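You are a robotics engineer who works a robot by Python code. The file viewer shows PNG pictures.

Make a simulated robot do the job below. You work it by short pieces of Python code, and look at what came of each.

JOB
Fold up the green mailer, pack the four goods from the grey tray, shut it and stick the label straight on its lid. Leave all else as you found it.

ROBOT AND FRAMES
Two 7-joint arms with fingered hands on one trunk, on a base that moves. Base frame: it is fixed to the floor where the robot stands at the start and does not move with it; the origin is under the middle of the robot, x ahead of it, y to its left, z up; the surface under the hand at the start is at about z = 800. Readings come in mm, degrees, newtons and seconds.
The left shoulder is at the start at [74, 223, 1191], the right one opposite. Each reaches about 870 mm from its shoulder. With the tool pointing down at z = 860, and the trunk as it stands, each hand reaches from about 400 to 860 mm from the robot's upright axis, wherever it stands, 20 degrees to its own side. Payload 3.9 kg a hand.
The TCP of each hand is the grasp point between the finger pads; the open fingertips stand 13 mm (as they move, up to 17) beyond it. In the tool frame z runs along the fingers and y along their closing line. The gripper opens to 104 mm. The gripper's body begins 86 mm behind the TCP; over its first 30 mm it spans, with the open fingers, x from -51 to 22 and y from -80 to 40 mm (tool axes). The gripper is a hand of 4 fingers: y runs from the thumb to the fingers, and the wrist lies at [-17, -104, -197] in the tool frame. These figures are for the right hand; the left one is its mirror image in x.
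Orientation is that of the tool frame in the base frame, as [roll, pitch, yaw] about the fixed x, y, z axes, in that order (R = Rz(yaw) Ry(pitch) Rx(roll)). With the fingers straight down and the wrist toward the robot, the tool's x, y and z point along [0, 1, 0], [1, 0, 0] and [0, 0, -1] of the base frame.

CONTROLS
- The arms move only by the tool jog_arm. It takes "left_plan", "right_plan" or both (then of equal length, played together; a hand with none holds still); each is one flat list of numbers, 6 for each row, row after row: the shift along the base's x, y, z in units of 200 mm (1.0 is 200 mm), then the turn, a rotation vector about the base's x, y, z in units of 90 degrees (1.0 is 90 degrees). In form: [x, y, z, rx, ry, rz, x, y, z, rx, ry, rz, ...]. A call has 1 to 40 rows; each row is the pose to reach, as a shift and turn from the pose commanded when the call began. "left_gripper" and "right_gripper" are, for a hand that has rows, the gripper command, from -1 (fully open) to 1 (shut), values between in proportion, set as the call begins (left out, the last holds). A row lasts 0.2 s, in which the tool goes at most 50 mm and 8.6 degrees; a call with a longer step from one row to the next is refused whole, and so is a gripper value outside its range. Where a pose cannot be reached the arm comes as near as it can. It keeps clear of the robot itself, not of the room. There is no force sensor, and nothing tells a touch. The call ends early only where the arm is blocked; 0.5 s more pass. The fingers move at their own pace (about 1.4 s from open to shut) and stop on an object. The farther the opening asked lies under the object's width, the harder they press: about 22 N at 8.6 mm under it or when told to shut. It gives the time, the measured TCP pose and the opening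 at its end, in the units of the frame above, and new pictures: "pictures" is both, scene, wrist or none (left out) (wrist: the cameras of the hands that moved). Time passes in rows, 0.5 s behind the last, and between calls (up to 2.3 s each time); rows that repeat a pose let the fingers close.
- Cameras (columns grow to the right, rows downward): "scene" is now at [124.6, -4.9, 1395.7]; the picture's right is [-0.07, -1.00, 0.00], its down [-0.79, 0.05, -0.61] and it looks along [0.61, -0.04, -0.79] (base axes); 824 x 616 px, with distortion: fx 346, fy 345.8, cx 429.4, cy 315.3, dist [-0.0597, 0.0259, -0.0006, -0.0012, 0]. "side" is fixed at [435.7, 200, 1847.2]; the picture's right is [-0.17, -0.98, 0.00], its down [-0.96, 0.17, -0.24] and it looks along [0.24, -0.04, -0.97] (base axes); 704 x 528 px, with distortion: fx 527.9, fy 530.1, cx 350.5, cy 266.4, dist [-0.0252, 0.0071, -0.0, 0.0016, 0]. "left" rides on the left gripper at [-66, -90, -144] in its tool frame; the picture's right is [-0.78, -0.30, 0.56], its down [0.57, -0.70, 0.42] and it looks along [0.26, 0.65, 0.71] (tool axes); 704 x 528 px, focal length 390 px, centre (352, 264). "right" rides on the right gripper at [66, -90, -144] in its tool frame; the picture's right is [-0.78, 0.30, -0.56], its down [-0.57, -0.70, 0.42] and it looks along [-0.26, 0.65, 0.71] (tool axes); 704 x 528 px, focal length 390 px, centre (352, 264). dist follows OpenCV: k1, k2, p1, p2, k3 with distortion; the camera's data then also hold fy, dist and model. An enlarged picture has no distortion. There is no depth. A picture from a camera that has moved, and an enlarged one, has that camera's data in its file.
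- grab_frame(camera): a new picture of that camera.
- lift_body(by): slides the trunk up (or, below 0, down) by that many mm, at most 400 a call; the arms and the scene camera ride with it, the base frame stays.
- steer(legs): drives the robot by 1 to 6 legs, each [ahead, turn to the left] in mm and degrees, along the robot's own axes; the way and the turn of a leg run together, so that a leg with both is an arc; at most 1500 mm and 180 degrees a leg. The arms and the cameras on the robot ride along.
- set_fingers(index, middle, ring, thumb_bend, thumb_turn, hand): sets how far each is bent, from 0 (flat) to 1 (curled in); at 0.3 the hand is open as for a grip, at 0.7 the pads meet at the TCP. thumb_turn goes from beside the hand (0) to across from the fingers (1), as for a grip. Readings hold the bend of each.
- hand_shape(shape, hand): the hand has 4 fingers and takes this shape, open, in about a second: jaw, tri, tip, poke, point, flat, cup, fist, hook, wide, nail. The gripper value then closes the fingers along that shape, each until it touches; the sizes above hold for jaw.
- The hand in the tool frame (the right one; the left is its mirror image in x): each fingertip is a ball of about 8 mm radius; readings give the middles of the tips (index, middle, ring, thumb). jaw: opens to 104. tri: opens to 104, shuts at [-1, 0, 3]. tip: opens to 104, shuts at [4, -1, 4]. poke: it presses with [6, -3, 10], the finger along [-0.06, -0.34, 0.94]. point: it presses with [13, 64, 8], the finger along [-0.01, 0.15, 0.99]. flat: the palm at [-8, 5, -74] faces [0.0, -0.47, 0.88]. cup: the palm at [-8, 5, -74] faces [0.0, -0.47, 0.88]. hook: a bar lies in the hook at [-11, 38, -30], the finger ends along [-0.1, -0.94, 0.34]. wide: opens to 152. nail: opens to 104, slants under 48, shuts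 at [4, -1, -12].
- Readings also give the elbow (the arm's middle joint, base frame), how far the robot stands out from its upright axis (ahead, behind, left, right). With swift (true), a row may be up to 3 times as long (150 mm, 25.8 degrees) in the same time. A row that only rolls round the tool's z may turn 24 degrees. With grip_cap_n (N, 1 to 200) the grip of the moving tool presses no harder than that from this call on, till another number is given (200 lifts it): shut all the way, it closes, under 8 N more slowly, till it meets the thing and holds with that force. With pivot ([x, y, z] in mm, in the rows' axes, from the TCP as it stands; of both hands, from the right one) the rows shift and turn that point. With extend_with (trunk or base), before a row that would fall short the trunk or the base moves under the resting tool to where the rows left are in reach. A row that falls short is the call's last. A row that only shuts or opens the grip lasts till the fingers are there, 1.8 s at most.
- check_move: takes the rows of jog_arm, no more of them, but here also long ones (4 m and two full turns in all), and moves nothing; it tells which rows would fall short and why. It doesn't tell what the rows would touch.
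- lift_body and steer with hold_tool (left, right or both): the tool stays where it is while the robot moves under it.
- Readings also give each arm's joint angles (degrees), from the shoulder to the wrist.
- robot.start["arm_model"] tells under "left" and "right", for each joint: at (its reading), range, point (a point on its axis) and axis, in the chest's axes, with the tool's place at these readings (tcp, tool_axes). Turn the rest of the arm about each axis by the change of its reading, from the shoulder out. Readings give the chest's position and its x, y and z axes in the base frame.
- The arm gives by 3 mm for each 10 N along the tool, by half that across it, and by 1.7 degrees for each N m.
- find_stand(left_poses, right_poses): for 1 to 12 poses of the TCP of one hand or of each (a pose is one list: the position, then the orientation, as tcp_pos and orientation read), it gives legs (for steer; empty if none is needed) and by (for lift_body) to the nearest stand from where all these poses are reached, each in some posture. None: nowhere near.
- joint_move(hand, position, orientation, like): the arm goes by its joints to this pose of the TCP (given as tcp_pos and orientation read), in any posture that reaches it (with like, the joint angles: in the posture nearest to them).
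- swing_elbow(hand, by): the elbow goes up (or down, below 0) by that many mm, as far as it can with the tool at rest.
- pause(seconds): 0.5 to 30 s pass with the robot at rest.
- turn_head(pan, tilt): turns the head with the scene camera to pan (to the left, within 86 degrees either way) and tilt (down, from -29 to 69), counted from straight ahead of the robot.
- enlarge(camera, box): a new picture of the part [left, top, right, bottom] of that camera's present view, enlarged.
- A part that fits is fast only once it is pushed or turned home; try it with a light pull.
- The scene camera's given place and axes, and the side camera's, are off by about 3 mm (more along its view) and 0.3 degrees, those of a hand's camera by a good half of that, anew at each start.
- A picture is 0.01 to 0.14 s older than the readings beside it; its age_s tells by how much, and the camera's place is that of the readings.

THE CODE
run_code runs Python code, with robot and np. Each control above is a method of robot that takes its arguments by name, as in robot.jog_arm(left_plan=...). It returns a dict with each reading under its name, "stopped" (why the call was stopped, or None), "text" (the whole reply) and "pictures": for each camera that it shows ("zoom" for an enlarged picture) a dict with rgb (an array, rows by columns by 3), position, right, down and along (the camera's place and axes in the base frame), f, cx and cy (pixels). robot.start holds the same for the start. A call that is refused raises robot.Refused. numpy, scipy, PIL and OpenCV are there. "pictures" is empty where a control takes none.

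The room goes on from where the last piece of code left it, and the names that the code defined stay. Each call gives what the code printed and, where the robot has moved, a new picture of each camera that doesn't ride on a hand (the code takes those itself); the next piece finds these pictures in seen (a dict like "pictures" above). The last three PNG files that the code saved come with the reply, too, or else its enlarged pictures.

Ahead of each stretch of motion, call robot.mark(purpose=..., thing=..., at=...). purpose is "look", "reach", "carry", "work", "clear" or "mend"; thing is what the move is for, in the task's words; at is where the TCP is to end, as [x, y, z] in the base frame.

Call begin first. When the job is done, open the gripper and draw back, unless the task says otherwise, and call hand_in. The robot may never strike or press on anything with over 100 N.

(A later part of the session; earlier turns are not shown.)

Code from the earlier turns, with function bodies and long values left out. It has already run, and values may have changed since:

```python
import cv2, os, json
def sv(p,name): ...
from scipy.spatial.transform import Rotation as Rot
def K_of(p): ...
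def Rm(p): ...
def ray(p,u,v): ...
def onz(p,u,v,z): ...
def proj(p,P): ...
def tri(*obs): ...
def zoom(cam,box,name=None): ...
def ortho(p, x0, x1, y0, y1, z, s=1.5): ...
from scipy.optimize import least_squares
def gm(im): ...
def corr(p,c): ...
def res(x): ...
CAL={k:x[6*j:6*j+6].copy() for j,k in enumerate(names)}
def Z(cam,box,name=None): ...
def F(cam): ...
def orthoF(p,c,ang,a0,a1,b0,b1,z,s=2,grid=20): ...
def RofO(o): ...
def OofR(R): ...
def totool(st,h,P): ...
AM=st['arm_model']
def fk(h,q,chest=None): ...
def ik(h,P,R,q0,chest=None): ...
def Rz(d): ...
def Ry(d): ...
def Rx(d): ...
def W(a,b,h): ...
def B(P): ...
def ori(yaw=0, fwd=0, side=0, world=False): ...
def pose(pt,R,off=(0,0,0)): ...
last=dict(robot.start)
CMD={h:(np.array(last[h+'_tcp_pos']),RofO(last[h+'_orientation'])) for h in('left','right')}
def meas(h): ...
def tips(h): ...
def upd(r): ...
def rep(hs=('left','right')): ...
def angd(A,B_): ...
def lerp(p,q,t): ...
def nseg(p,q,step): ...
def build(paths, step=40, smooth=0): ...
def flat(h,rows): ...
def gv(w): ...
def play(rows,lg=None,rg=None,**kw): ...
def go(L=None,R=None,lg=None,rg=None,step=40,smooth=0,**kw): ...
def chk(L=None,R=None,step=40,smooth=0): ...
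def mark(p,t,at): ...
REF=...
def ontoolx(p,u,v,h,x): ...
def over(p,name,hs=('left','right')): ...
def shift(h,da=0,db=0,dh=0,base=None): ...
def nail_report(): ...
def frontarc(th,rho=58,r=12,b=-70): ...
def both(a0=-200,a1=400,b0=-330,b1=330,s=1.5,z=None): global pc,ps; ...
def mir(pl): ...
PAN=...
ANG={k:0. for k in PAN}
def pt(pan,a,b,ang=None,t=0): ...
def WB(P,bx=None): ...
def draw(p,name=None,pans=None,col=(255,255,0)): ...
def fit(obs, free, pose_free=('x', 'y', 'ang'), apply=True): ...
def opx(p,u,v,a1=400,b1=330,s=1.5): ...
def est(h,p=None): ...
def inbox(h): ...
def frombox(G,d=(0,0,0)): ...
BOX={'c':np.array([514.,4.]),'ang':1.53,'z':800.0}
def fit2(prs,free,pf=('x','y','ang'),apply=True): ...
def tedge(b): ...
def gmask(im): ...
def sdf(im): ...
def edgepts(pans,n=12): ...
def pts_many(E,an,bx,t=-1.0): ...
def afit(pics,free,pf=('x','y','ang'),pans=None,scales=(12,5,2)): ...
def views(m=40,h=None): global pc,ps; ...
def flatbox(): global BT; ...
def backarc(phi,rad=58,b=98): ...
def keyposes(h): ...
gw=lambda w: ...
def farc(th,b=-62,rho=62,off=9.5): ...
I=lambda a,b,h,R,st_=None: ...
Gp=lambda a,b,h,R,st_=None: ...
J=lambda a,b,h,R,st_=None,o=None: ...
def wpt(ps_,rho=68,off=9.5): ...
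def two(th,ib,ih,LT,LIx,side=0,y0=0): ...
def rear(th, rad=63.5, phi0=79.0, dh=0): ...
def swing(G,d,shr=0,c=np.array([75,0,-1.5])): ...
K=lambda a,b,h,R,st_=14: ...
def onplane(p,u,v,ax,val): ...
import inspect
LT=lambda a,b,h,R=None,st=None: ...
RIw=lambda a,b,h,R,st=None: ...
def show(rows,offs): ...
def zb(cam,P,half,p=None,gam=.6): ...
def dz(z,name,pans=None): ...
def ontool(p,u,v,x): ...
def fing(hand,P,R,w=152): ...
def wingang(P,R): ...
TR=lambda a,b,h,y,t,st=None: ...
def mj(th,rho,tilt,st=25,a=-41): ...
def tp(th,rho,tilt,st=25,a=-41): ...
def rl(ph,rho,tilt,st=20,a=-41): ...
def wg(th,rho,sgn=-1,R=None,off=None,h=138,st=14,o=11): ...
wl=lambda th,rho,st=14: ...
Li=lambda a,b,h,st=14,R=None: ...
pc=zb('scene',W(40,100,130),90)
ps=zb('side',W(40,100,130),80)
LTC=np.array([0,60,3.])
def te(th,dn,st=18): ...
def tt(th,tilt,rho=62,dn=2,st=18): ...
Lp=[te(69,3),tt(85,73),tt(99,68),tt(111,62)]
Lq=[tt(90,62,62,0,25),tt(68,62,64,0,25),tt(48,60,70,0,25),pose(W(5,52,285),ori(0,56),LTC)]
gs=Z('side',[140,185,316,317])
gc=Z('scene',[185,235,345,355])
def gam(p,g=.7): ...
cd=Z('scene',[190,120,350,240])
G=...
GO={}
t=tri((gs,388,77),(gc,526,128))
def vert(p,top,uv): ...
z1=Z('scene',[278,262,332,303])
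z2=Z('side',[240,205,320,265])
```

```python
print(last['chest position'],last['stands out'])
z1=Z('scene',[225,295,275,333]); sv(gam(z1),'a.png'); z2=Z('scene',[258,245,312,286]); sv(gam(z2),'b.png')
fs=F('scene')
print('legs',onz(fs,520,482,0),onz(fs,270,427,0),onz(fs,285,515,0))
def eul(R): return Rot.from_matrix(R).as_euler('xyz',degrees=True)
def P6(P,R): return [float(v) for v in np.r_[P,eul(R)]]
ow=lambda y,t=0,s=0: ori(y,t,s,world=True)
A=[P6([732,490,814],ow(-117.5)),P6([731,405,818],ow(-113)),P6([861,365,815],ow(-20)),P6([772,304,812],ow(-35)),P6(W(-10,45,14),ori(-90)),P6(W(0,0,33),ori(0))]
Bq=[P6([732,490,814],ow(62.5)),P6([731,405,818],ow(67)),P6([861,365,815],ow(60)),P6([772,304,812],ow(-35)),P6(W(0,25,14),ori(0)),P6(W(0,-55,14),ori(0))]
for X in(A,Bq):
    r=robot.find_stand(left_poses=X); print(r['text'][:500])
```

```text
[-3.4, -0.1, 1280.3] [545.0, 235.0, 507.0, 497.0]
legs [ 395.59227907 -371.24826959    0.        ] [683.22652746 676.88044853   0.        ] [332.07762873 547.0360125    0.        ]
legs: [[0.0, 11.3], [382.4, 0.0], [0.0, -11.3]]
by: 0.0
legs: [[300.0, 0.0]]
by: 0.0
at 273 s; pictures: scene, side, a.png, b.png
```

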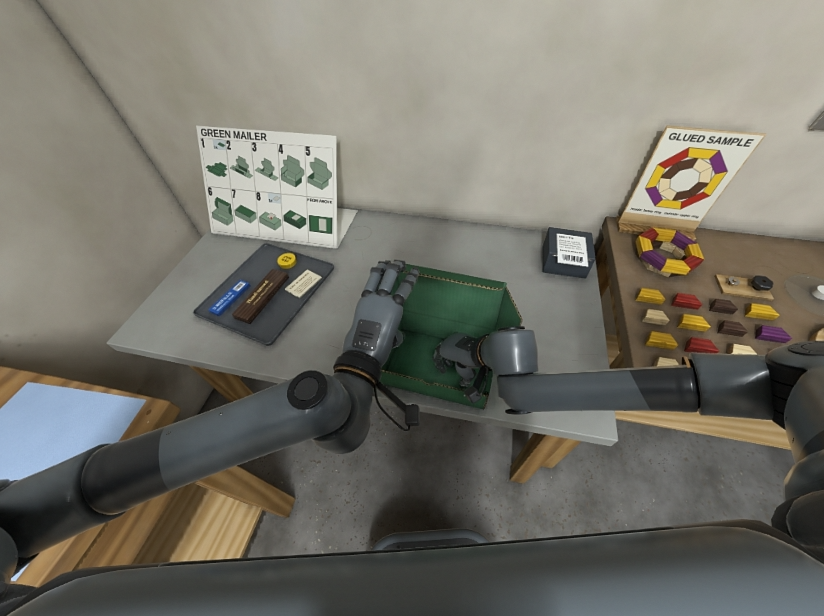

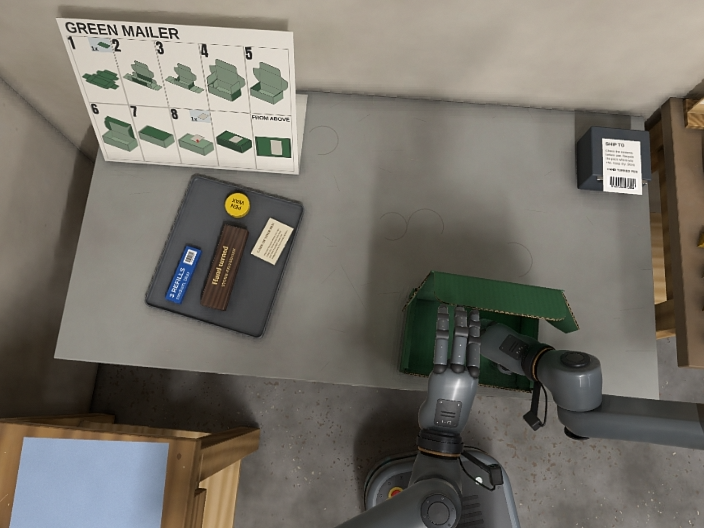

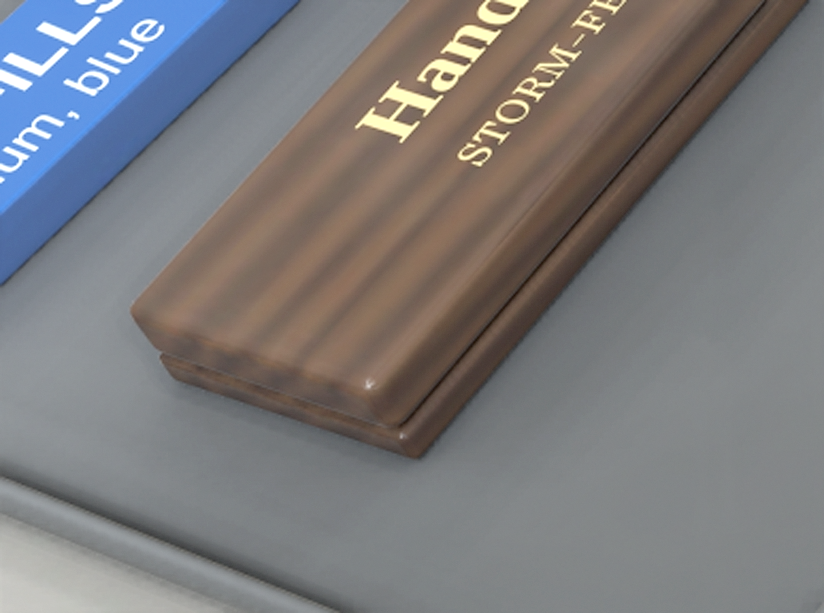

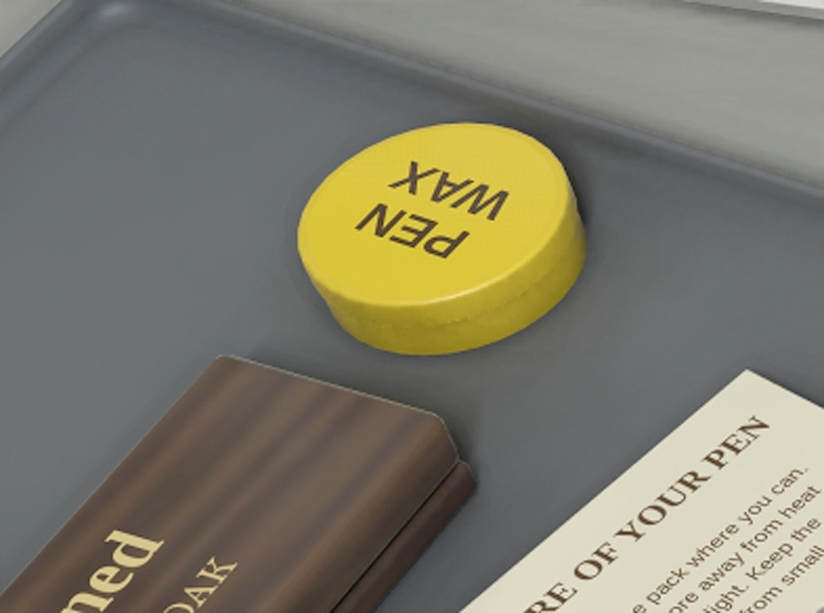

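```python
b=onz(z1,420,459,800); print('pen corner bottom',b)
zs=np.arange(800,840,.5)
def topof(p,b,uv):
    e=[np.linalg.norm(proj(p,np.array([[b[0],b[1],z_]]))[0]-uv) for z_ in zs]; return zs[np.argmin(e)],round(min(e),1)
print('pen top',topof(z1,b,(372,385)),'seam',topof(z1,b,(400,428)))
b2=onz(z1,180,382,800); print(b2,topof(z1,b2,(133,308)))
b3=onz(z2,478,487,800); print(b3,topof(z2,b3,(438,416)))
# tin: fit circle at top and bottom
top=[(298,232),(350,291),(430,303),(500,280),(568,205),(540,143),(470,123),(380,145),(320,190)]; bot=[(350,335),(420,355),(500,340),(560,295),(586,245)]
def ftin(x):
    r=[np.linalg.norm(onz(z2,u,v,x[3])[:2]-x[:2])-x[2]+.7 for u,v in top]+[np.linalg.norm(onz(z2,u,v,800.5)[:2]-x[:2])-x[2] for u,v in bot]; return r
s=least_squares(ftin,[861,365,25,815]); print('tin',s.x.round(1),np.abs(s.fun).max().round(1))
rg=np.array(AM['left']['range']); print(rg.tolist())
def best(h,P,R,chest,n=14):
    rng=np.random.default_rng(0); out=[]; rg=np.array(AM[h]['range'])
    for q0 in [np.array(last[h+'_joint angles'])]+[rng.uniform(rg[:,0]*.7,rg[:,1]*.7) for _ in range(n)]:
        q,e,er=ik(h,np.array(P,float),R,q0,chest)
        out.append((round(e+er*3,0),-np.minimum(q-rg[:,0],rg[:,1]-q).min(),q.round(0),fk(h,q,chest)[2][3].round(0)))
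    out.sort(key=lambda o:(o[0],o[1])); return out[0]
for ch in ([130,0,1190],[200,0,1190]):
    print(ch)
    for nm,P,R in [('ref-117',[732,490,814],ow(-117.5)),('ref62',[732,490,814],ow(62.5)),('pen-113',[731,405,818],ow(-113)),('pen67',[731,405,818],ow(67)),('tin60',[861,365,815],ow(60)),('tin-10',[861,365,815],ow(-10)),('card',[772,304,812],ow(-35)),('place0',W(0,0,20),ori(0))]:
        wr=np.array(P)+R@[17,-104,-197]; print('  ',nm,'d',np.linalg.norm(wr-np.array(ch)-[77,223,0]).round(0),best('left',P,R,ch,5))
```

```text
pen corner bottom [644.91932714 416.72306625 800.        ]
pen top (np.float64(819.5), np.float64(4.4)) seam (np.float64(808.5), np.float64(2.1))
[663.70798924 460.96867311 800.        ] (np.float64(819.0), np.float64(7.9))
[799.93359558 348.77518965 800.        ] (np.float64(819.5), np.float64(5.6))
tin [861.1 364.3  25.5 812.7] 1.1
[[-66.0, 170.0], [-23.0, 147.0], [-147.0, 147.0], [2.0, 144.0], [-164.0, 164.0], [-115.0, 115.0], [-172.0, 172.0]]
[130, 0, 1190]
   ref-117 d 708.0 (np.float64(53.0), np.float64(-16.734527337035985), array([  59.,   45.,  -41.,   21.,   91.,  -98., -135.]), array([ 457.,  367., 1124.]))
   ref62 d 528.0 (np.float64(0.0), np.float64(-38.55870344463119), array([ 24.,  58., -36.,  84.,  25., -76.,  91.]), array([ 325.,  450., 1054.]))
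   pen-113 d 664.0 (np.float64(13.0), np.float64(-12.654430749553711), array([ 70.,  31., 134.,  21.,  91., 100.,  25.]), array([ 470.,  341., 1120.]))
   pen67 d 508.0 (np.float64(0.0), np.float64(-24.761110223204824), array([ 25.,  48., -35.,  89.,  17., -90.,  97.]), array([ 340.,  416., 1020.]))
   tin60 d 617.0 (np.float64(0.0), np.float64(-40.93389297787947), array([ 51.,  32., -47.,  49.,  22., -74.,  88.]), array([ 450.,  321., 1057.]))
   tin-10 d 609.0 (np.float64(0.0), np.float64(-26.85466617741125), array([ 74.,   4.,  99.,  40., -44., -54., -54.]), array([ 496.,  207., 1115.]))
   card d 544.0 (np.float64(0.0), np.float64(-40.1431138252254), array([  25.,   32.,    3.,   64., -124.,   67.,  132.]), array([354., 367., 986.]))
   place0 d 340.0 (np.float64(0.0), np.float64(-2.842170943040401e-14), array([  35.,   36.,  -61.,  125., -164.,   84., -119.]), array([ 384.,  355., 1001.]))
[200, 0, 1190]
   ref-117 d 651.0 (np.float64(4.0), np.float64(-9.311074926806512), array([ 65.,  39., 132.,  21.,  88., 106.,  12.]), array([ 516.,  379., 1117.]))
   ref62 d 468.0 (np.float64(0.0), np.float64(-37.699754109295526), array([ 10.,  67., -31., 101.,  25., -77.,  97.]), array([ 333.,  481., 1071.]))
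   pen-113 d 604.0 (np.float64(0.0), np.float64(-28.45451387209225), array([  55.,   66.,  -67.,   61.,  125.,  -87., -114.]), array([ 466.,  444., 1149.]))
   pen67 d 444.0 (np.float64(0.0), np.float64(-19.99799345902653), array([ 10.,  46., -24., 104.,   9., -95.,  94.]), array([344., 422., 990.]))
   tin60 d 550.0 (np.float64(0.0), np.float64(-33.19845095995262), array([ 41.,  49., -53.,  78.,  27., -82.,  99.]), array([ 468.,  400., 1059.]))
   tin-10 d 546.0 (np.float64(0.0), np.float64(-16.29994033756034), array([ 81.,  -7., 111.,  67., -44., -61., -72.]), array([ 561.,  146., 1129.]))
   card d 482.0 (np.float64(0.0), np.float64(-34.93789310441099), array([  11.,   35.,    5.,   82., -122.,   69.,  137.]), array([356., 389., 966.]))
   place0 d 304.0 (np.float64(0.0), np.float64(-1.7604406821192242e-10), array([  47.,   37.,  -78.,  133., -164.,   90.,  -99.]), array([ 496.,  344., 1039.]))
at 273 s; pictures: none, as the robot has not moved
```

```python
ch=[0,0,last['chest position'][2]]
qn=np.array(last['left_joint angles']); print(qn,meas('left')[0],last['left_elbow'])
Pm,Rm=np.array([470,215,1035.]),ow(-5,45)
qm,e,er=ik('left',Pm,Rm,qn,ch); print('mid',qm.round(0),e,er)
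qt,e,er=ik('left',np.array([581,405,905.]),ow(67),np.array([25,48,-35,89,17,-90,97.]),ch); print('target',qt.round(0),e,er)
for q0 in (qm,):
    for t in np.linspace(0,1,9):
        P,R,pts=fk('left',q0+(qt-q0)*t,ch); print(round(t,2),P.round(0),'z',R[:,2].round(2),'y',R[:,1].round(2),'elbow',pts[3].round(0),'wrist',pts[5].round(0))
chk(L=[(Pm,Rm),(np.array([540,340,980.]),ow(30,20)),(np.array([581,405,905.]),ow(67))],step=45)
```

```text
[ 17.8  53.1 -54.6 137.8 134.3  55.1 -94.9] [ 489.4   21.4 1037.4] [170.5, 434.5, 1101.6]
mid [ -28.   54.   -1.  144.  164.   32. -116.] 4.06975243763741 0.8295866647004048
target [ 22.  50. -34.  94.  17. -91.  98.] 0.0002268812925767256 5.4405094980191116e-05
0.0 [ 473.  216. 1032.] z [ 0.71 -0.07 -0.7 ] y [ 0.69 -0.06  0.72] elbow [ -24.  451. 1124.] wrist [ 261.  252. 1094.]
0.12 [ 505.  186. 1054.] z [ 0.77 -0.34 -0.54] y [ 0.57 -0.02  0.82] elbow [1.000e+00 4.510e+02 1.113e+03] wrist [ 300.  271. 1071.]
0.25 [ 513.  153. 1049.] z [ 0.63 -0.6  -0.49] y [ 0.58 -0.06  0.82] elbow [  28.  450. 1103.] wrist [ 337.  290. 1055.]
0.38 [ 509.  132. 1013.] z [ 0.37 -0.73 -0.58] y [ 0.7  -0.19  0.69] elbow [  55.  448. 1097.] wrist [ 374.  307. 1047.]
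0.5 [506. 139. 960.] z [ 0.08 -0.7  -0.71] y [ 0.85 -0.32  0.41] elbow [  83.  445. 1093.] wrist [ 410.  321. 1046.]
0.62 [511. 175. 907.] z [-0.14 -0.57 -0.81] y [ 0.96 -0.27  0.02] elbow [ 111.  441. 1092.] wrist [ 443.  329. 1054.]
0.75 [529. 238. 871.] z [-0.24 -0.42 -0.87] y [ 0.96  0.05 -0.29] elbow [ 139.  436. 1094.] wrist [ 473.  331. 1066.]
0.88 [555. 319. 867.] z [-0.19 -0.26 -0.95] y [ 0.78  0.55 -0.31] elbow [ 166.  431. 1099.] wrist [ 501.  327. 1083.]
1.0 [581. 405. 905.] z [-0.  0. -1.] y [ 0.39  0.92 -0.  ] elbow [ 193.  424. 1107.] wrist [ 525.  315. 1102.]
17 rows: left hand would fall short: row 7, 8, 9, 10, 11, 12, 13, 14, 15, 16, 17 (row 7: joint 4, 5 at its end (1 is at the shoulder); short by 12.0 mm and 4.0 degrees; another posture of the arm reaches the last pose; with extend_with the robot looks for a place from which the rows are in reach)
left fingertips at the last pose, as now bent (base frame): [[612.0, 453.0, 902.0], [593.0, 466.0, 902.0], [570.0, 475.0, 906.0], [557.0, 351.0, 905.0]]
at 273 s; pictures: scene, side
```

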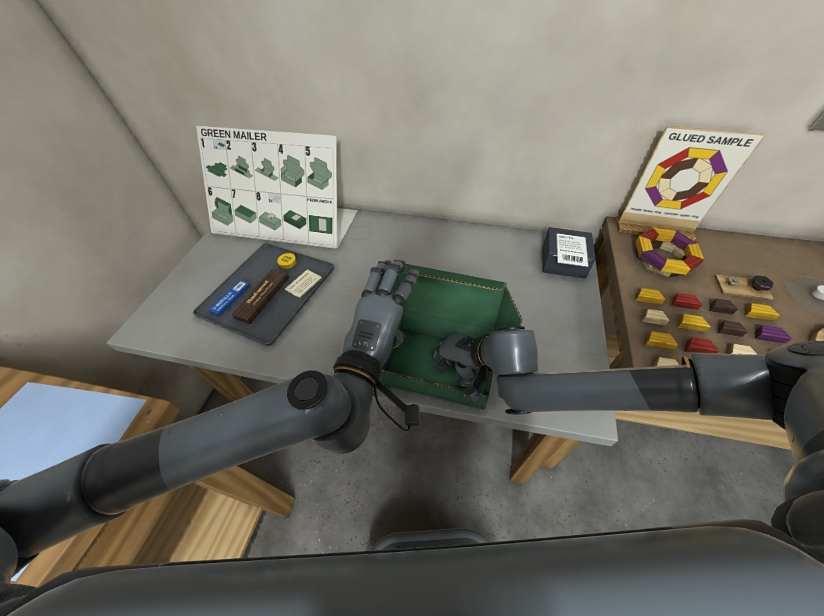

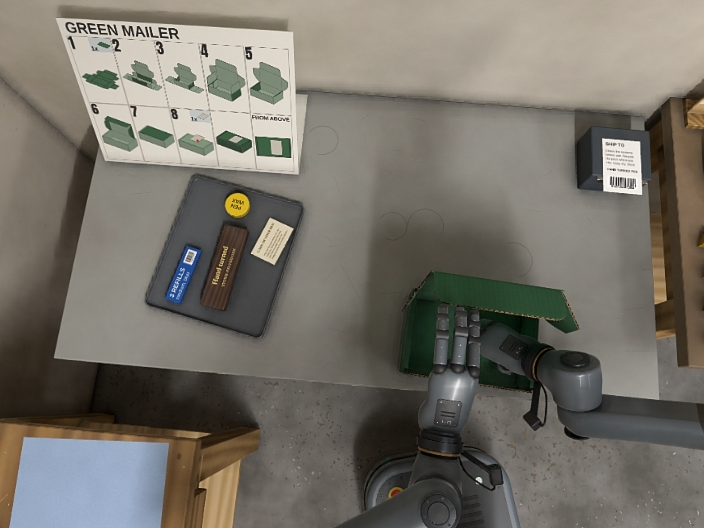

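```python
A_=np.array
def tryL(path,step=45):
    rows=build({'left':path},step,1); n=len(rows['left']); k=int(np.ceil(n/40))
    r=robot.check_move(left_plan=flat('left',rows['left'][::-1][::k][::-1])); print(n,r['text'].split('\n')[0][:260])
end=(A_([581,405,905.]),ow(67))
tryL([(A_([480,160,1015.]),ow(-45,35)),(A_([520,290,960.]),ow(-45,5)),end])
tryL([(A_([480,160,1015.]),ow(-40,30)),(A_([520,270,960.]),ow(-25,-10)),end])
tryL([(A_([470,140,1010.]),ow(-55,30)),(A_([500,230,960.]),ow(-60,0)),(A_([550,330,925.]),ow(0,0)),end])
tryL([(A_([470,140,1010.]),ow(-30,25,-15)),(A_([500,230,960.]),ow(-15,0,-25)),(A_([550,330,925.]),ow(25,-5,-12)),end])
tryL([(A_([470,140,1010.]),ow(-30,30)),(A_([490,230,950.]),ow(-25,-20)),(A_([550,330,925.]),ow(25,-10)),end])
```

```text
24 every row is in reach
23 left hand would fall short: row 8, 9, 10, 11, 12, 13, 14, 15, 16, 17, 18, 19, 20, 21, 22, 23 (row 8: joint 3, 5 at its end (1 is at the shoulder); short by 15.0 mm and 5.0 degrees; another posture of the arm reaches the last pose; with extend_with the robot lo
27 every row is in reach
21 left hand would fall short: row 11, 12, 13, 14, 15, 16, 17, 18, 19, 20, 21 (row 11: joint 3, 5 at its end (1 is at the shoulder); short by 19.0 mm and 7.0 degrees; another posture of the arm reaches the last pose; with extend_with the robot looks for a place f
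24 left hand would fall short: row 6, 7, 8, 9, 10, 11, 12, 13, 14, 15, 16, 17, 18, 19, 20, 21, 22, 23, 24 (row 6: joint 3, 5 at its end (1 is at the shoulder); short by 7.0 mm and 4.0 degrees; another posture of the arm reaches the last pose; with extend_with the
at 273 s; pictures: scene, side
```

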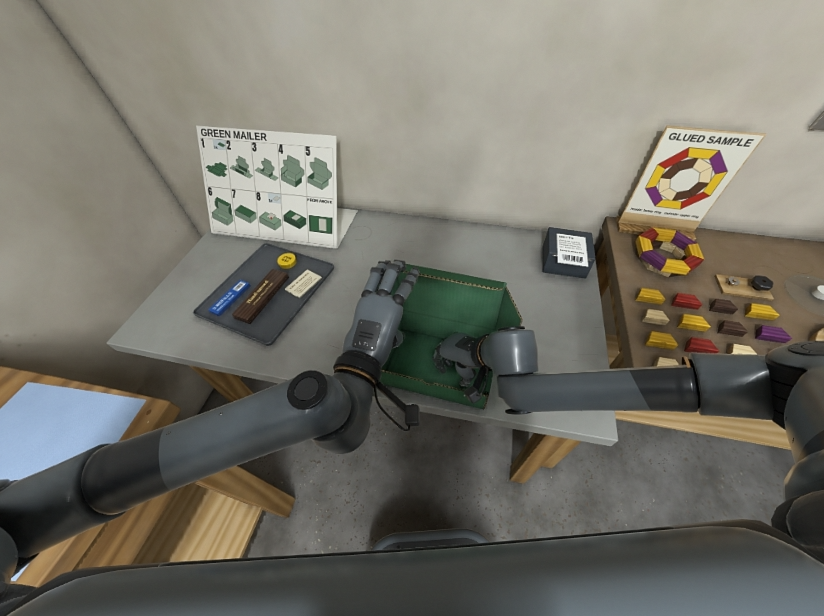

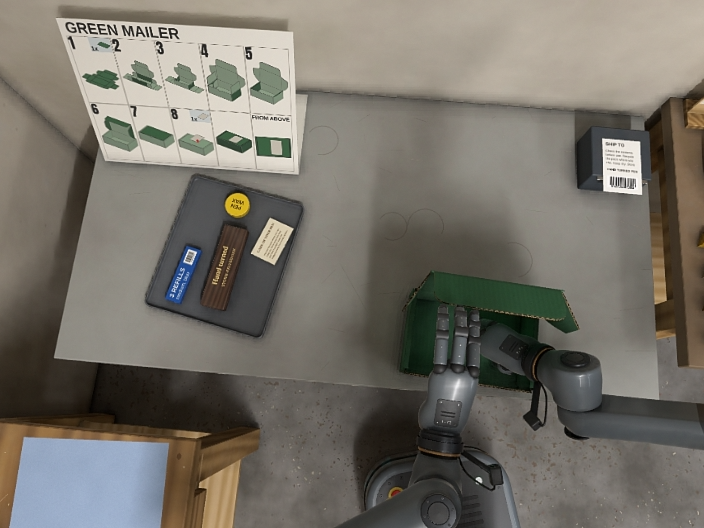

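```python
Lp=[(A_([480,160,1015.]),ow(-45,35)),(A_([520,290,960.]),ow(-45,5)),end]
Rs=TR(25,-222,135,68,16); Rs=(Rs[0]-[150,0,0],Rs[1])
Rp=[TR(-21,-41,25,60,0,22),TR(-24,-42,70,60,0),TR(-42,-55,108,60,0),TR(-60,-140,122,63,6),Rs]
chk(L=Lp,R=Rp,step=45,smooth=1)
mark('reach','pen box in the grey tray',[731,405,905])
go(L=Lp,R=Rp,lg=gw(72),step=45,smooth=1)
rep(); print(last['left_elbow'],last['right_elbow'],last['stands out'])
ANG.update(wL=58,wR=53,tuck=56)
views(90)
afit([ps,pc],['back','lid','wL','wR','tuck','front'],pans=['back','lid','tuck','wL','wR','front','oL','oR'])
draw(ps,'a.png'); draw(pc,'b.png')
```

```text
24 rows: every row is in reach
left fingertips at the last pose, as now bent (base frame): [[612.0, 453.0, 902.0], [593.0, 466.0, 902.0], [570.0, 475.0, 906.0], [557.0, 351.0, 905.0]]
right fingertips at the last pose, as now bent (base frame): [[313.0, -234.0, 939.0], [329.0, -245.0, 939.0], [345.0, -259.0, 942.0], [288.0, -278.0, 925.0]]
t 281.4 stopped None
left tcp [579.6 407.1 904.6] box [-66.8 448.1 104.6] meas-cmd(box) [-2.   1.5 -0.4] rot [0.1 0.1 0.9] w 70.0 [0.43, 0.42, 0.42, 0.43, 0.99]
   tips box [[-52.7, 491.2, 100.4], [-74.6, 492.8, 99.9], [-96.7, 493.1, 104.1], [-70.0, 403.4, 102.1]] q [53.3, 72.1, -82.1, 99.6, 42.8, -76.9, 123.2]
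right tcp [ 304.8 -255.9  935.5] box [-117.8 -267.8  135.5] meas-cmd(box) [-0.5  1.6  0.5] rot [ 0.  -0.3 -0.1] w 36.8 [0.57, 0.57, 0.57, 0.56, 1.0]
   tips box [[-117.1, -241.0, 138.7], [-98.7, -249.2, 140.0], [-78.8, -257.0, 142.2], [-127.6, -289.5, 125.5]] q [-61.0, 77.0, 5.6, 128.3, -38.9, 19.4, 77.0]
[238.2, 464.5, 1247.3] [-59.3, -488.9, 1273.6] [623.0, 235.0, 537.0, 561.0]
Traceback (most recent call last):
  File "code185", line 9, in <module>
    views(90)
    ~~~~~^^^^
  File "code64", line 54, in views
    uv=proj(REF[cam] if cam=='side' else F('scene'),P); lo=np.clip(uv.min(0)-m/2,0,[w,hh]); hi=np.clip(uv.max(0)+m/2,0,[w,hh])
  File "code4", line 14, in proj
    P=np.atleast_2d(np.array(P,float)); c=(P-np.array(p['position']))@Rm(p).T
                                                                      ~~^^^
TypeError: 'numpy.ndarray' object is not callable
at 281 s; pictures: scene, side
```

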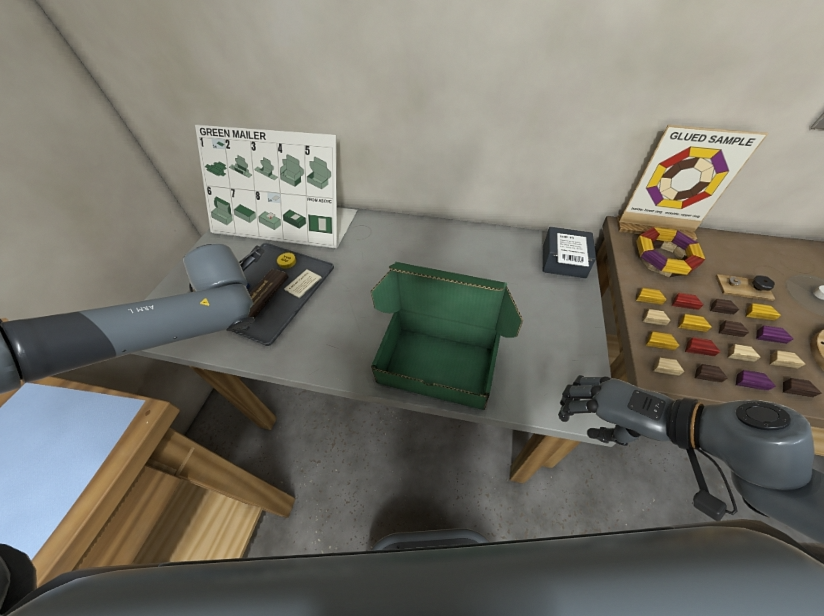

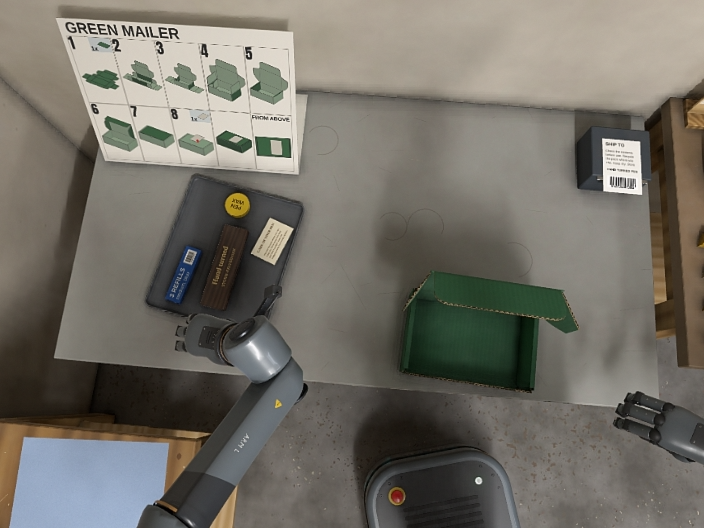

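```python
def Rm(p): return np.array([p['right'],p['down'],p['along']],float)
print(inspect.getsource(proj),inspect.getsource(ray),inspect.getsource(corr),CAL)
views(90)
afit([ps,pc],['back','lid','wL','wR','tuck','front'],pans=['back','lid','tuck','wL','wR','front','oL','oR'])
draw({**ps,'rgb':gam(ps)},'a.png'); draw({**pc,'rgb':gam(pc)},'b.png')
REF['scene0']=F('scene'); REF['side0']=F('side')
```

```text
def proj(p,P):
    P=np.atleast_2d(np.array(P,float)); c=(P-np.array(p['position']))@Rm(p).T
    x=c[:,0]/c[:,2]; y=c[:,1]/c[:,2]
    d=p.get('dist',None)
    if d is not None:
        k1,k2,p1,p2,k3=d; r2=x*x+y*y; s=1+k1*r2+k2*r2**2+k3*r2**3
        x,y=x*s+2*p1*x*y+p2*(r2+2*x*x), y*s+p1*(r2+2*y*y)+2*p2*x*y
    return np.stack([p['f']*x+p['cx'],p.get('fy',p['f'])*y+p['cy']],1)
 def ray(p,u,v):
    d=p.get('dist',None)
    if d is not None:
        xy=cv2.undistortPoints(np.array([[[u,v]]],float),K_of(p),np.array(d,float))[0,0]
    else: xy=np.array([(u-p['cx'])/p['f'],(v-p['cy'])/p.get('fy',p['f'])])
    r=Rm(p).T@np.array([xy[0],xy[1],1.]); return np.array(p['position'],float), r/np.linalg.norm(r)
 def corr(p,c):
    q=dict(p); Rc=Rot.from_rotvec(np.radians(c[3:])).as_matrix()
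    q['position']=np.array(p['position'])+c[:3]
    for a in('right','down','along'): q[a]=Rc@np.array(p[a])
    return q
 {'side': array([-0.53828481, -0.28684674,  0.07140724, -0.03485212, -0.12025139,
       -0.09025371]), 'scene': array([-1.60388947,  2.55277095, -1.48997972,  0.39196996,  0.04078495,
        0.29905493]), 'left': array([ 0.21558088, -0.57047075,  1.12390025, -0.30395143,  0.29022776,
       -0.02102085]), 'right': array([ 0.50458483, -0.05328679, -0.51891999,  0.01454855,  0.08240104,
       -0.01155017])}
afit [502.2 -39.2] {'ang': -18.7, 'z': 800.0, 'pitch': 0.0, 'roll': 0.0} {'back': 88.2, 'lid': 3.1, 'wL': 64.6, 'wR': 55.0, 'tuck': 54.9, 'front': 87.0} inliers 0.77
at 281 s; pictures: a.png, b.png
```

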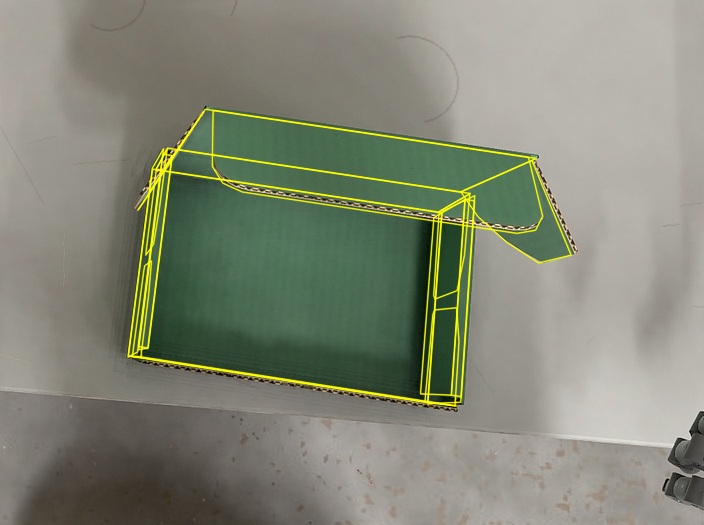

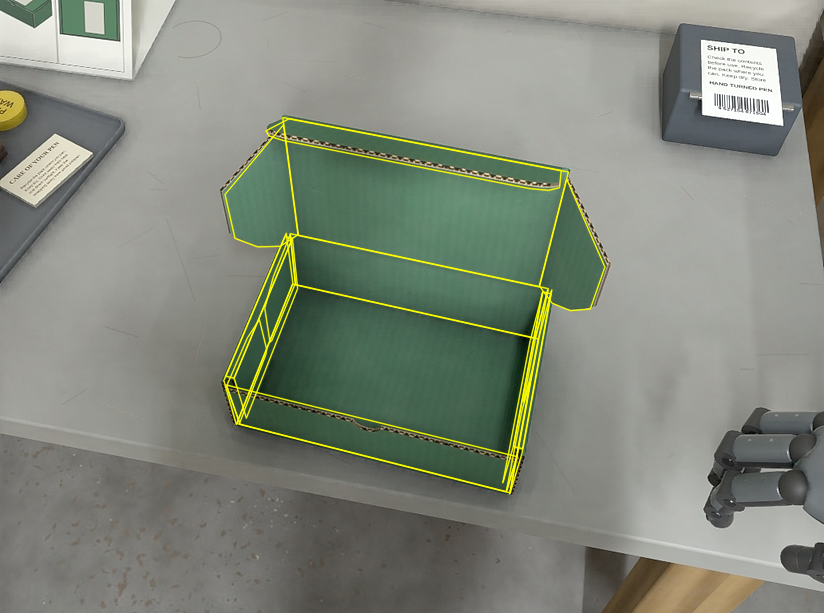

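```python
old={h:meas(h) for h in('left','right')}; oldc={k:v for k,v in last.items() if 'chest' in k or 'base' in k}
print(oldc)
mark('reach','pen box in the grey tray',[731,405,905])
r=upd(robot.steer(legs=[[150,0]])); print(r['text'][:1800])
for h in old: print(h,meas(h)[0]-old[h][0],np.degrees(Rot.from_matrix(meas(h)[1]@old[h][1].T).as_rotvec()).round(2))
```

```text
{'chest position': [0.5, 0.0, 1279.1], 'chest axes': [[1.0, 0.0, 0.0003], [0.0, 1.0, -0.0002], [-0.0003, 0.0002, 1.0]]}
clock: 283.4
left_tcp_pos: [725.2, 408.1, 904.6]
left_orientation: [179.9, -0.1, 157.8]
left_grip_width: 70.0
left_shape: wide
left_bend: [0.43, 0.42, 0.42, 0.43, 0.99]
left_fingertips: [[-11.4, 43.9, 4.3], [10.6, 44.1, 4.8], [32.7, 43.0, 0.6], [0.3, -44.8, 2.4]]
left_joint angles: [53.3, 72.1, -82.1, 99.5, 42.8, -76.8, 123.0]
left_elbow: [387.6, 463.3, 1247.6]
right_tcp_pos: [450.0, -257.8, 934.6]
right_orientation: [163.9, 0.2, 139.5]
right_grip_width: 36.8
right_shape: wide
right_bend: [0.57, 0.57, 0.57, 0.56, 1.0]
right_fingertips: [[9.4, 25.0, 3.9], [-10.7, 24.7, 2.5], [-32.1, 25.5, 0.5], [1.0, -25.6, 3.0]]
right_joint angles: [-61.2, 76.9, 5.8, 128.3, -38.8, 19.6, 76.9]
right_elbow: [84.6, -486.7, 1273.3]
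trunk travel left (down, up): [-733.0, 207.0]
robot x, y, heading: [145.1, -1.8, 0.1]
stands out: [624.0, 235.0, 537.0, 560.0]
chest position: [145.5, 0.9, 1279.4]
chest axes: [[1.0, 0.0006, 0.0005], [-0.0006, 1.0, -0.0001], [-0.0005, 0.0001, 1.0]]
head pan, tilt: [-3.7, 52.6]
left [145.6   1.    0. ] [-0.   0.  -0.1]
right [145.2  -1.9  -0.9] [-0.08  0.06 -0.  ]
at 283 s; pictures: scene, side
```

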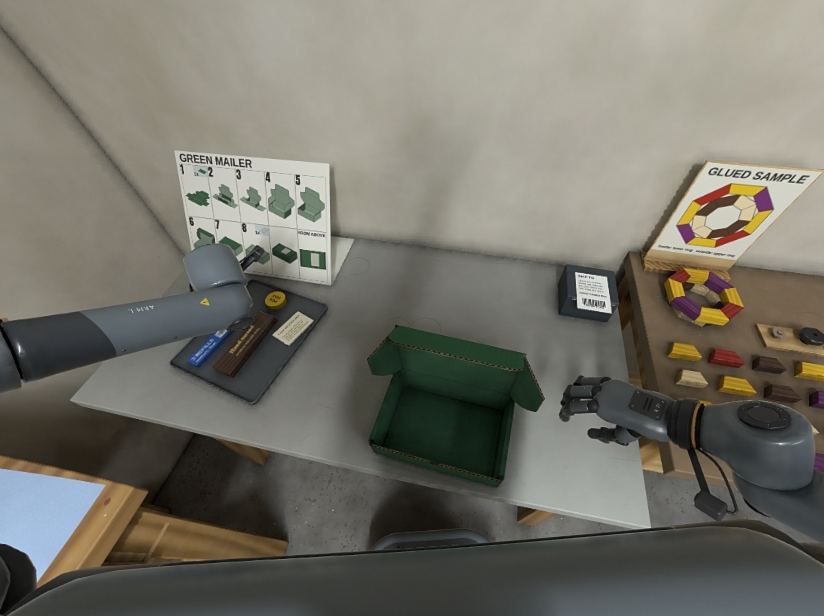

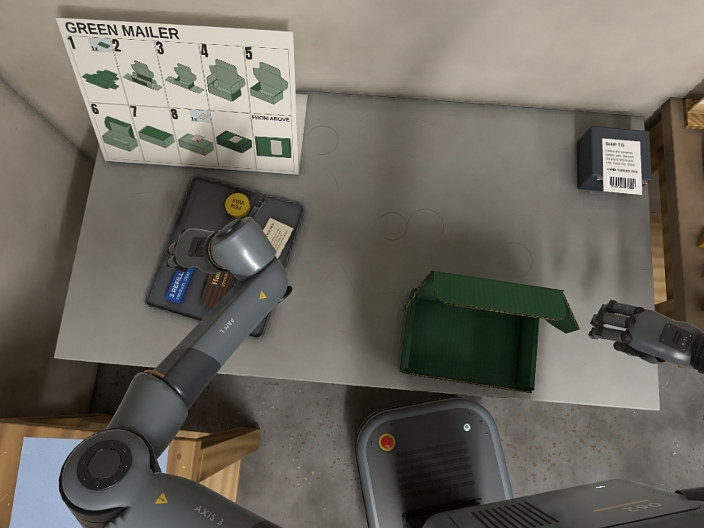

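```python
for h in old: CMD[h]=(CMD[h][0]+[145.2,0,0],CMD[h][1])
def over(p,polys,name,g=.7):
    im=gam(p,g).copy()
    for Y in polys:
        uv=proj(p,np.array(Y)); cv2.polylines(im,[(uv*8).round().astype(np.int32)],True,(255,0,0),1,cv2.LINE_AA,3)
    sv(im,name)
cir=lambda c,r,z_:[[c[0]+r*np.cos(t),c[1]+r*np.sin(t),z_] for t in np.linspace(0,6.28,40)]
GO['tin']=dict(c=A_([861.1,364.5,812.7]))
polys=[GO[k]['Y'] for k in('pen','ref','card')]+[cir(GO['tin']['c'],25,812.7)]
gc=Z('scene',[165,275,335,403]); over(gc,polys,'a.png')
pl=F('left'); over(pl,polys,'b.png')
views(90); draw({**pc,'rgb':gam(pc)},'c.png')
```

```text
at 283 s; pictures: a.png, b.png, c.png
```

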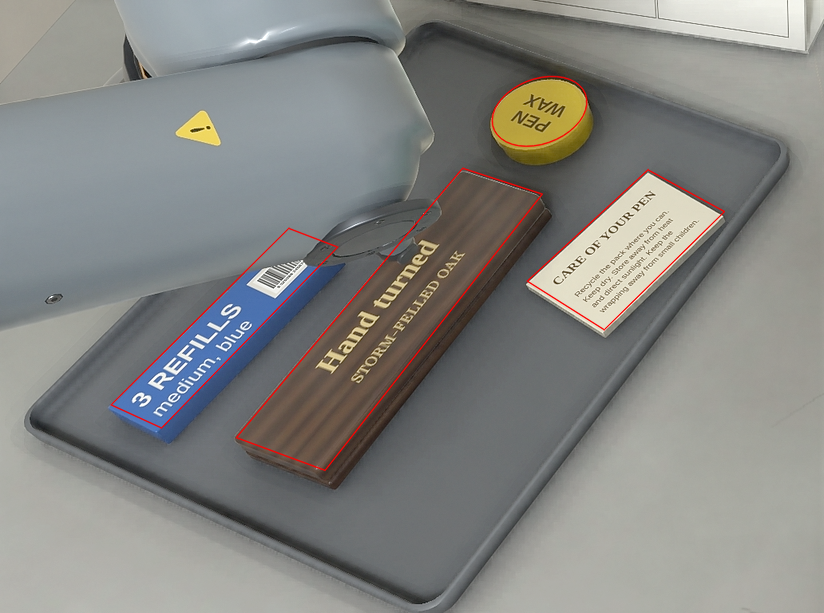

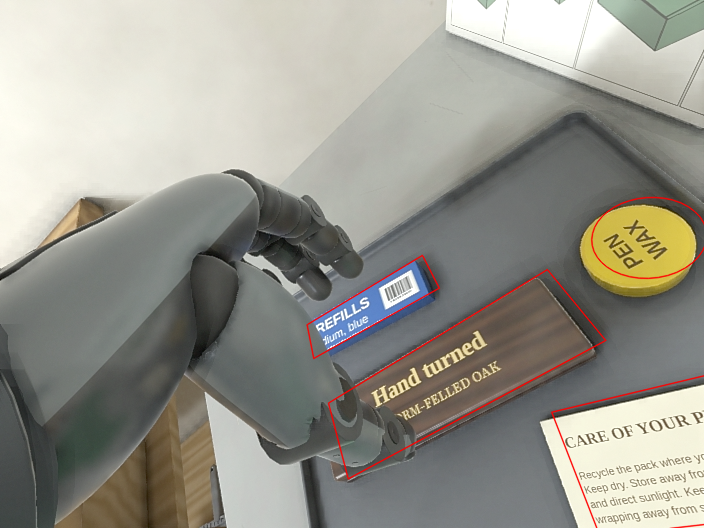

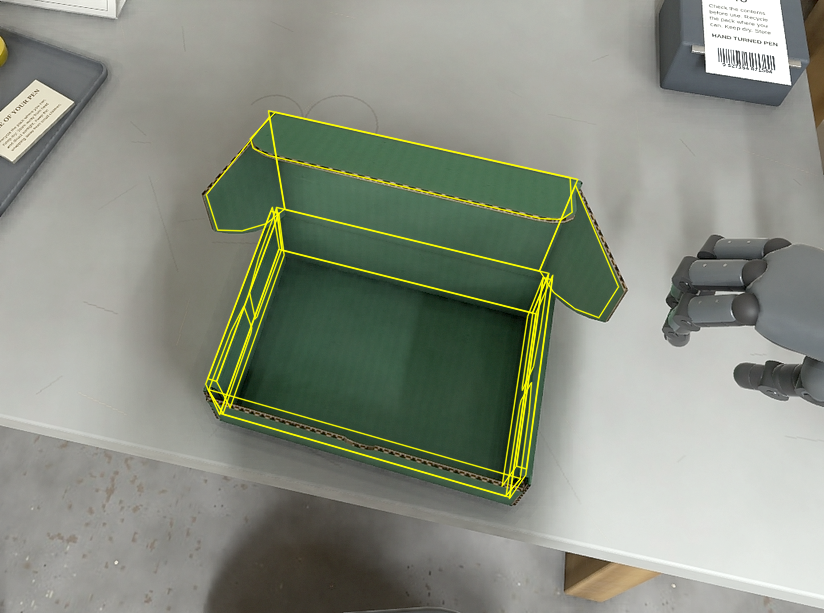

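```python
est('left',pl)
for nm,uv,z_,ref in [('card',(541,421),803.6,GO['card']['Y'][3]),('penTL',(539,277),817,GO['pen']['Y'][0]),('penTR',(597,351),817,GO['pen']['Y'][1]),('tin',(638,245),812.7,GO['tin']['c']),('refTL',(415,261),811.4,GO['ref']['Y'][0]),('refTR',(430,292),811.4,GO['ref']['Y'][1])]:
    print(nm,(onz(pl,*uv,z_)-ref).round(1),(onz(corr(pl,CAL['left']),*uv,z_)-ref).round(1))
for nm,uv,z_,ref in [('cardBL',(526,286),803.6,GO['card']['Y'][3]),('cardBR',(606,335),803.6,GO['card']['Y'][2]),('cardTR',(725,218),803.6,GO['card']['Y'][1]),('refBL',(108,409),811.4,GO['ref']['Y'][3]),('refBR',(160,431),811.4,GO['ref']['Y'][2])]:
    print('scene',nm,(onz(gc,*uv,z_)-ref).round(1))
print(tri((pl,541,421),(gc,526,286)),GO['card']['Y'][3])
# where does the fixed camera see the left hand?
sd=Z('side',[160,200,300,305]); im=gam(sd).copy()
for P_ in list(tips('left'))+[pl['position']]:
    u_,v_=proj(sd,P_)[0]; cv2.circle(im,(int(u_),int(v_)),5,(255,0,0),1)
sv(im,'a.png')
sd=Z('side',[570,280,690,370]); im=gam(sd).copy()
for P_ in tips('right'):
    u_,v_=proj(sd,P_)[0]; cv2.circle(im,(int(u_),int(v_)),26,(255,0,0),1)
sv(im,'b.png')
```

```text
left minus cmd: read [-1.9  2.6 -0.4] fk [-139.2  -44.5   -0.5] cam [-2.2  2.3 -1.1]
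card [-7.4  1.2 -0. ] [-8.4 -0.5 -0. ]
penTL [-6.5  0.8  0.2] [-7.3 -0.9  0.2]
penTR [-7.1 -0.1  0.2] [-7.9 -1.7  0.2]
tin [-6.2 -0.1  0. ] [-7.  -1.9  0. ]
refTL [-6.8  1.8  0. ] [-7.7 -0.1  0. ]
refTR [-6.1  3.6  0. ] [-7.   1.9  0. ]
scene cardBL [-3.3 -0.4 -0. ]
scene cardBR [-3.5 -1.8 -0. ]
scene cardTR [-4.6 -1.2 -0. ]
scene refBL [-2.5  0.3  0. ]
scene refBR [-1.9 -0.2  0. ]
(array([746.9, 350.2, 808. ]), [1.5, 1.5]) [753.64977693 351.38631439 803.625     ]
at 283 s; pictures: a.png, b.png
```

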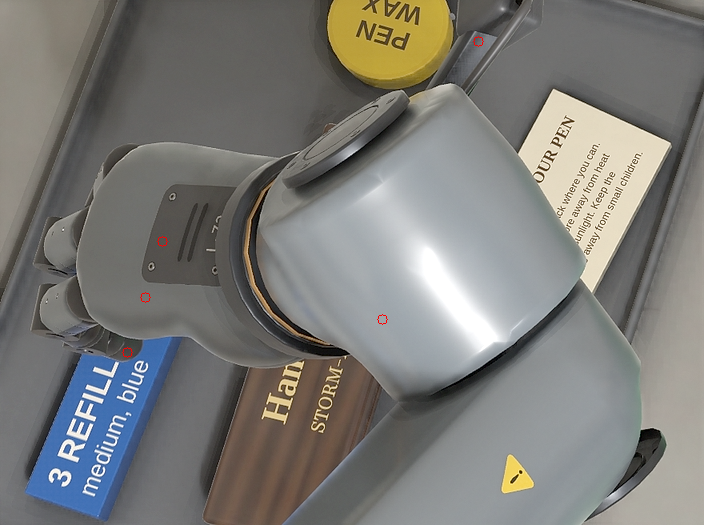

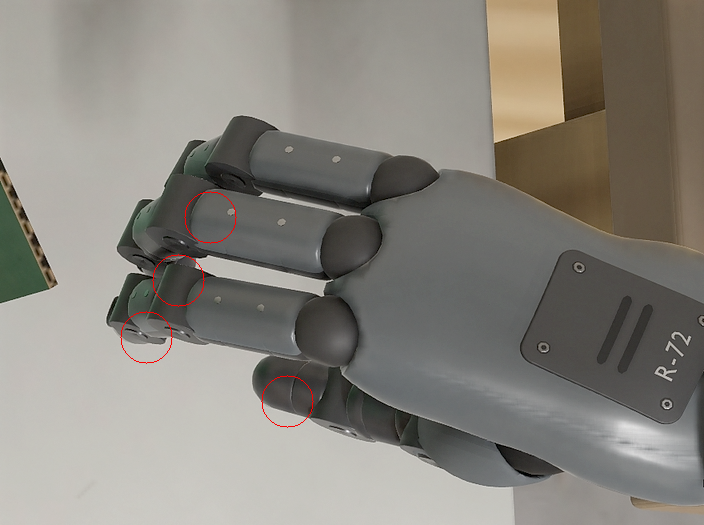

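```python
DR=A_([-5.5,-0.5,0])
CAL['side'][:3]+=DR; BOX['c']=BOX['c']+DR[:2]+[-0.8,0.3]
for k in GO:
    GO[k]['c']=GO[k]['c']+[-6,-1.5,0]
    if 'Y' in GO[k]: GO[k]['Y']=GO[k]['Y']+[-6,-1.5,0]
GO['pen']['c']=A_([725.8,403.6,821]); ANG.update(front=84,wL=58)
def hs(hand,w):
    I_=lambda v:np.interp(w,[0,30,57,104,120,152],v)
    yt=w/2+8; zt=I_([4,4,4,3,-2,-14]); ym=I_([33,42,50,63,67,76]); zm=I_([-37,-39,-41,-47,-52,-62]); yd=I_([19,32,44,63,70,85]); S=[]
    def seg(ch,nm):
        for (c0,r0),(c1,r1) in zip(ch[:-1],ch[1:]):
            for t in np.linspace(0,1,4): S.append((A_(c0,float)*(1-t)+A_(c1,float)*t,r0*(1-t)+r1*t,nm))
    for x0,x1,dz_,dy,nm in((13,8+w*.05,0,0,'index'),(-11,-11,0,4,'middle'),(-35,-30-w*.05,-3.5,0,'ring')):
        seg([((x0,33,-86+dz_),11),(((x0+x1)/2,ym+dy,zm+dz_),12),((x1,yd+dy/2,zt-22+dz_),11),((x1,yt,zt+dz_),8.5)],nm)
    seg([((0,-40,-90),22),((0,-(36+w*.25),-52),14),((0,-(yt+7),zt-25),11),((0,-yt,zt-1.5),8.5)],'thumb')
    for x in(0,-26): seg([((x,18,-95),25),((x,-8,-108),25),((x,-35,-128),25)],'palm')
    S+=[(A_([-13,-62,-152.]),40,'flange'),(A_([-17,-104,-197.]),52,'wrist'),(A_([66,-90,-144.]),24,'cam')]
    C=A_([s_[0] for s_ in S]); C[:,0]*=1 if hand=='right' else -1
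    return C,A_([s_[1] for s_ in S]),[s_[2] for s_ in S]
def boxload(L_,W_,z0,z1,x0=0):
    C=A_([[x0+x,y,z_] for x in np.linspace(-L_/2,L_/2,18) for y in(-W_/2,0,W_/2) for z_ in(z0,z1)]); return C,np.zeros(len(C)),['load']*len(C)
def pdist(C,k,an=None):
    V=A_(PAN[k][2],float); o=pt(k,0,0,an); ex=pt(k,1,0,an)-o; ey=pt(k,0,1,an)-o; n=np.cross(ex,ey)
    q=np.stack([(C-o)@ex,(C-o)@ey],1); hgt=(C-o)@n
    d=A_([-cv2.pointPolygonTest(V.astype(np.float32),(float(a),float(b)),True) for a,b in q])
    return np.hypot(np.maximum(d,0),hgt)-1.5
OBS=['front','back','lid','tuck','wL','wR','oL','iL','oR','iR','sL','sR']
def clear(hand,poses,w,load=None,pans=OBS,an=None,thr=12):
    C,r,nm=hs(hand,w)
    if load: C=np.r_[C,load[0]]; r=np.r_[r,load[1]]; nm=nm+load[2]
    for i,p in enumerate(poses):
        X=B(p[0]+C@p[1].T)+[0,0,1.5]; m=[]
        for k in pans:
            d=pdist(X-[0,0,0],k,an)-r; j=d.argmin()
            if d[j]<thr: m.append(f'{nm[j]}-{k}:{d[j]:.0f}')
        if m: print(i,B(p[0]).round(0),*m)
ANG.update(oL=90,sL=90,iL=90,oR=90,sR=90,iR=90); print(pt('lid',150,0),pt('sL',0,196))
def carry(c,yw,zg,hc,tgt,ytg=0):
    y0=yw-BOX['ang']
    return [(A_([c[0],c[1],zg+30]),ow(yw),20),(A_([c[0]-15,c[1]-20,800+hc-15]),ow(yw-2)),TR(-15,330,hc+4,y0-(y0-ytg)*.25,0),TR(-50,230,hc+4,y0-(y0-ytg)*.45,0),TR(-54,140,hc+2,y0-(y0-ytg)*.62,0),TR(-40,max(tgt[1]+40,62),hc,y0-(y0-ytg)*.82,0),TR(tgt[0]-10,tgt[1]+8,hc-2,ytg+2,0),TR(tgt[0],tgt[1],hc-16,ytg,0)]
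pp=carry(GO['pen']['c'],66.5,816.5,110,(0,0))+[TR(0,0,40,0,0),TR(0,0,18,0,0,12)]
rows=build({'left':[(A_([725.8,403.6,816.5]),ow(66.5))]+pp},45,1)['left']
clear('left',rows,50,boxload(171,50,-5,17))
tryL([(A_([725.8,403.6,816.5]),ow(66.5))]+pp)
```

```text
[77.30194964  0.         74.9646652 ] [  0. 114.  76.]
22 [ 0.  0. 67.] middle-lid:11
23 [ 0.  0. 44.] middle-lid:12
24 [ 0.  0. 29.] middle-back:12
25 [ 0.  0. 18.] middle-back:11
26 every row is in reach
at 283 s; pictures: scene, side
```

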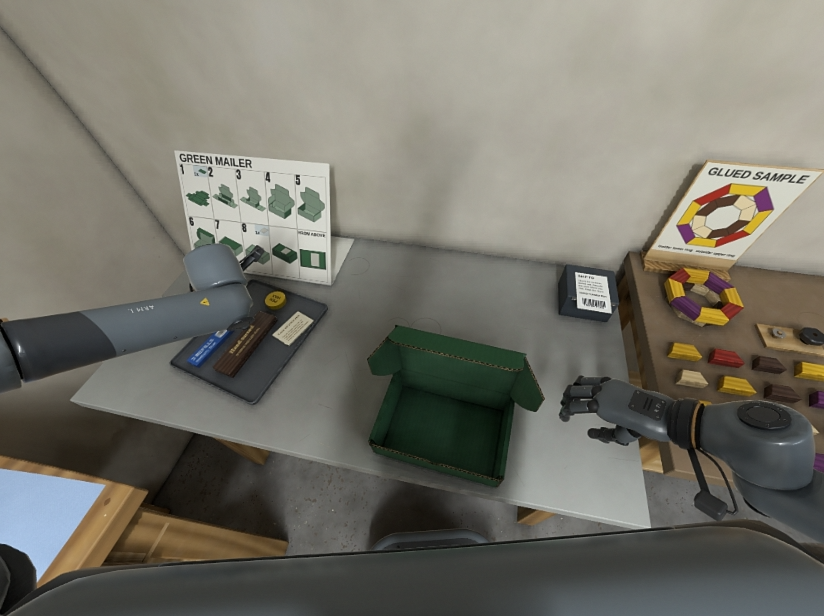

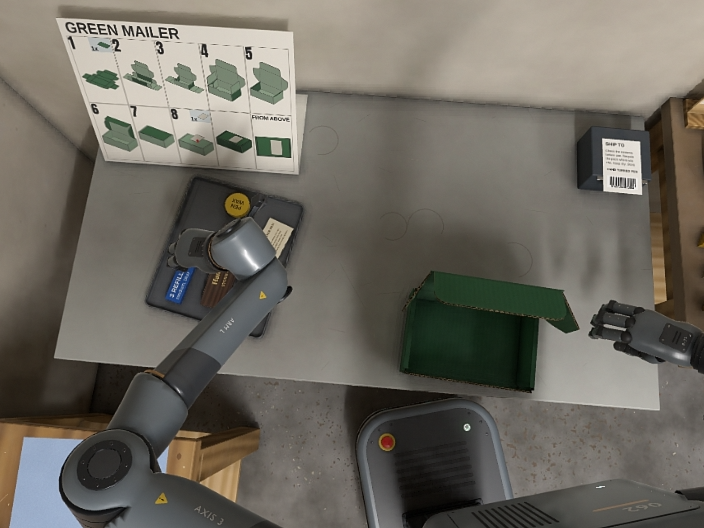

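```python
c=GO['pen']['c']; gp=(A_([c[0],c[1],816.5]),ow(66.5))
mark('reach','pen box',gp[0])
go(L=[(A_([c[0],c[1],835]),gp[1],36),(*gp,10)])
pl=F('left'); sv(pl,'a.png')
go(L=[gp],lg=1)
rep(('left',)); print(last['left_fingertips']); sv(F('left'),'b.png')
```

```text
t 285.4 stopped None
left tcp [725.1 403.4 816.4] box [ 74.7 493.   16.4] meas-cmd(box) [-0.6 -0.4 -0.1] rot [0.1 0.1 0.7] w 53.3 [0.53, 0.5, 0.51, 0.49, 1.0]
   tips box [[87.0, 522.2, 12.5], [65.9, 527.2, 13.7], [45.4, 527.4, 17.3], [72.3, 457.0, 13.0]] q [48.6, 62.4, -86.1, 87.1, 37.0, -69.3, 126.5]
[[-10.2, 30.0, 3.9], [11.2, 33.5, 2.8], [31.7, 32.2, -0.8], [-0.1, -36.1, 3.3]]
at 285 s; pictures: scene, side, a.png, b.png
```

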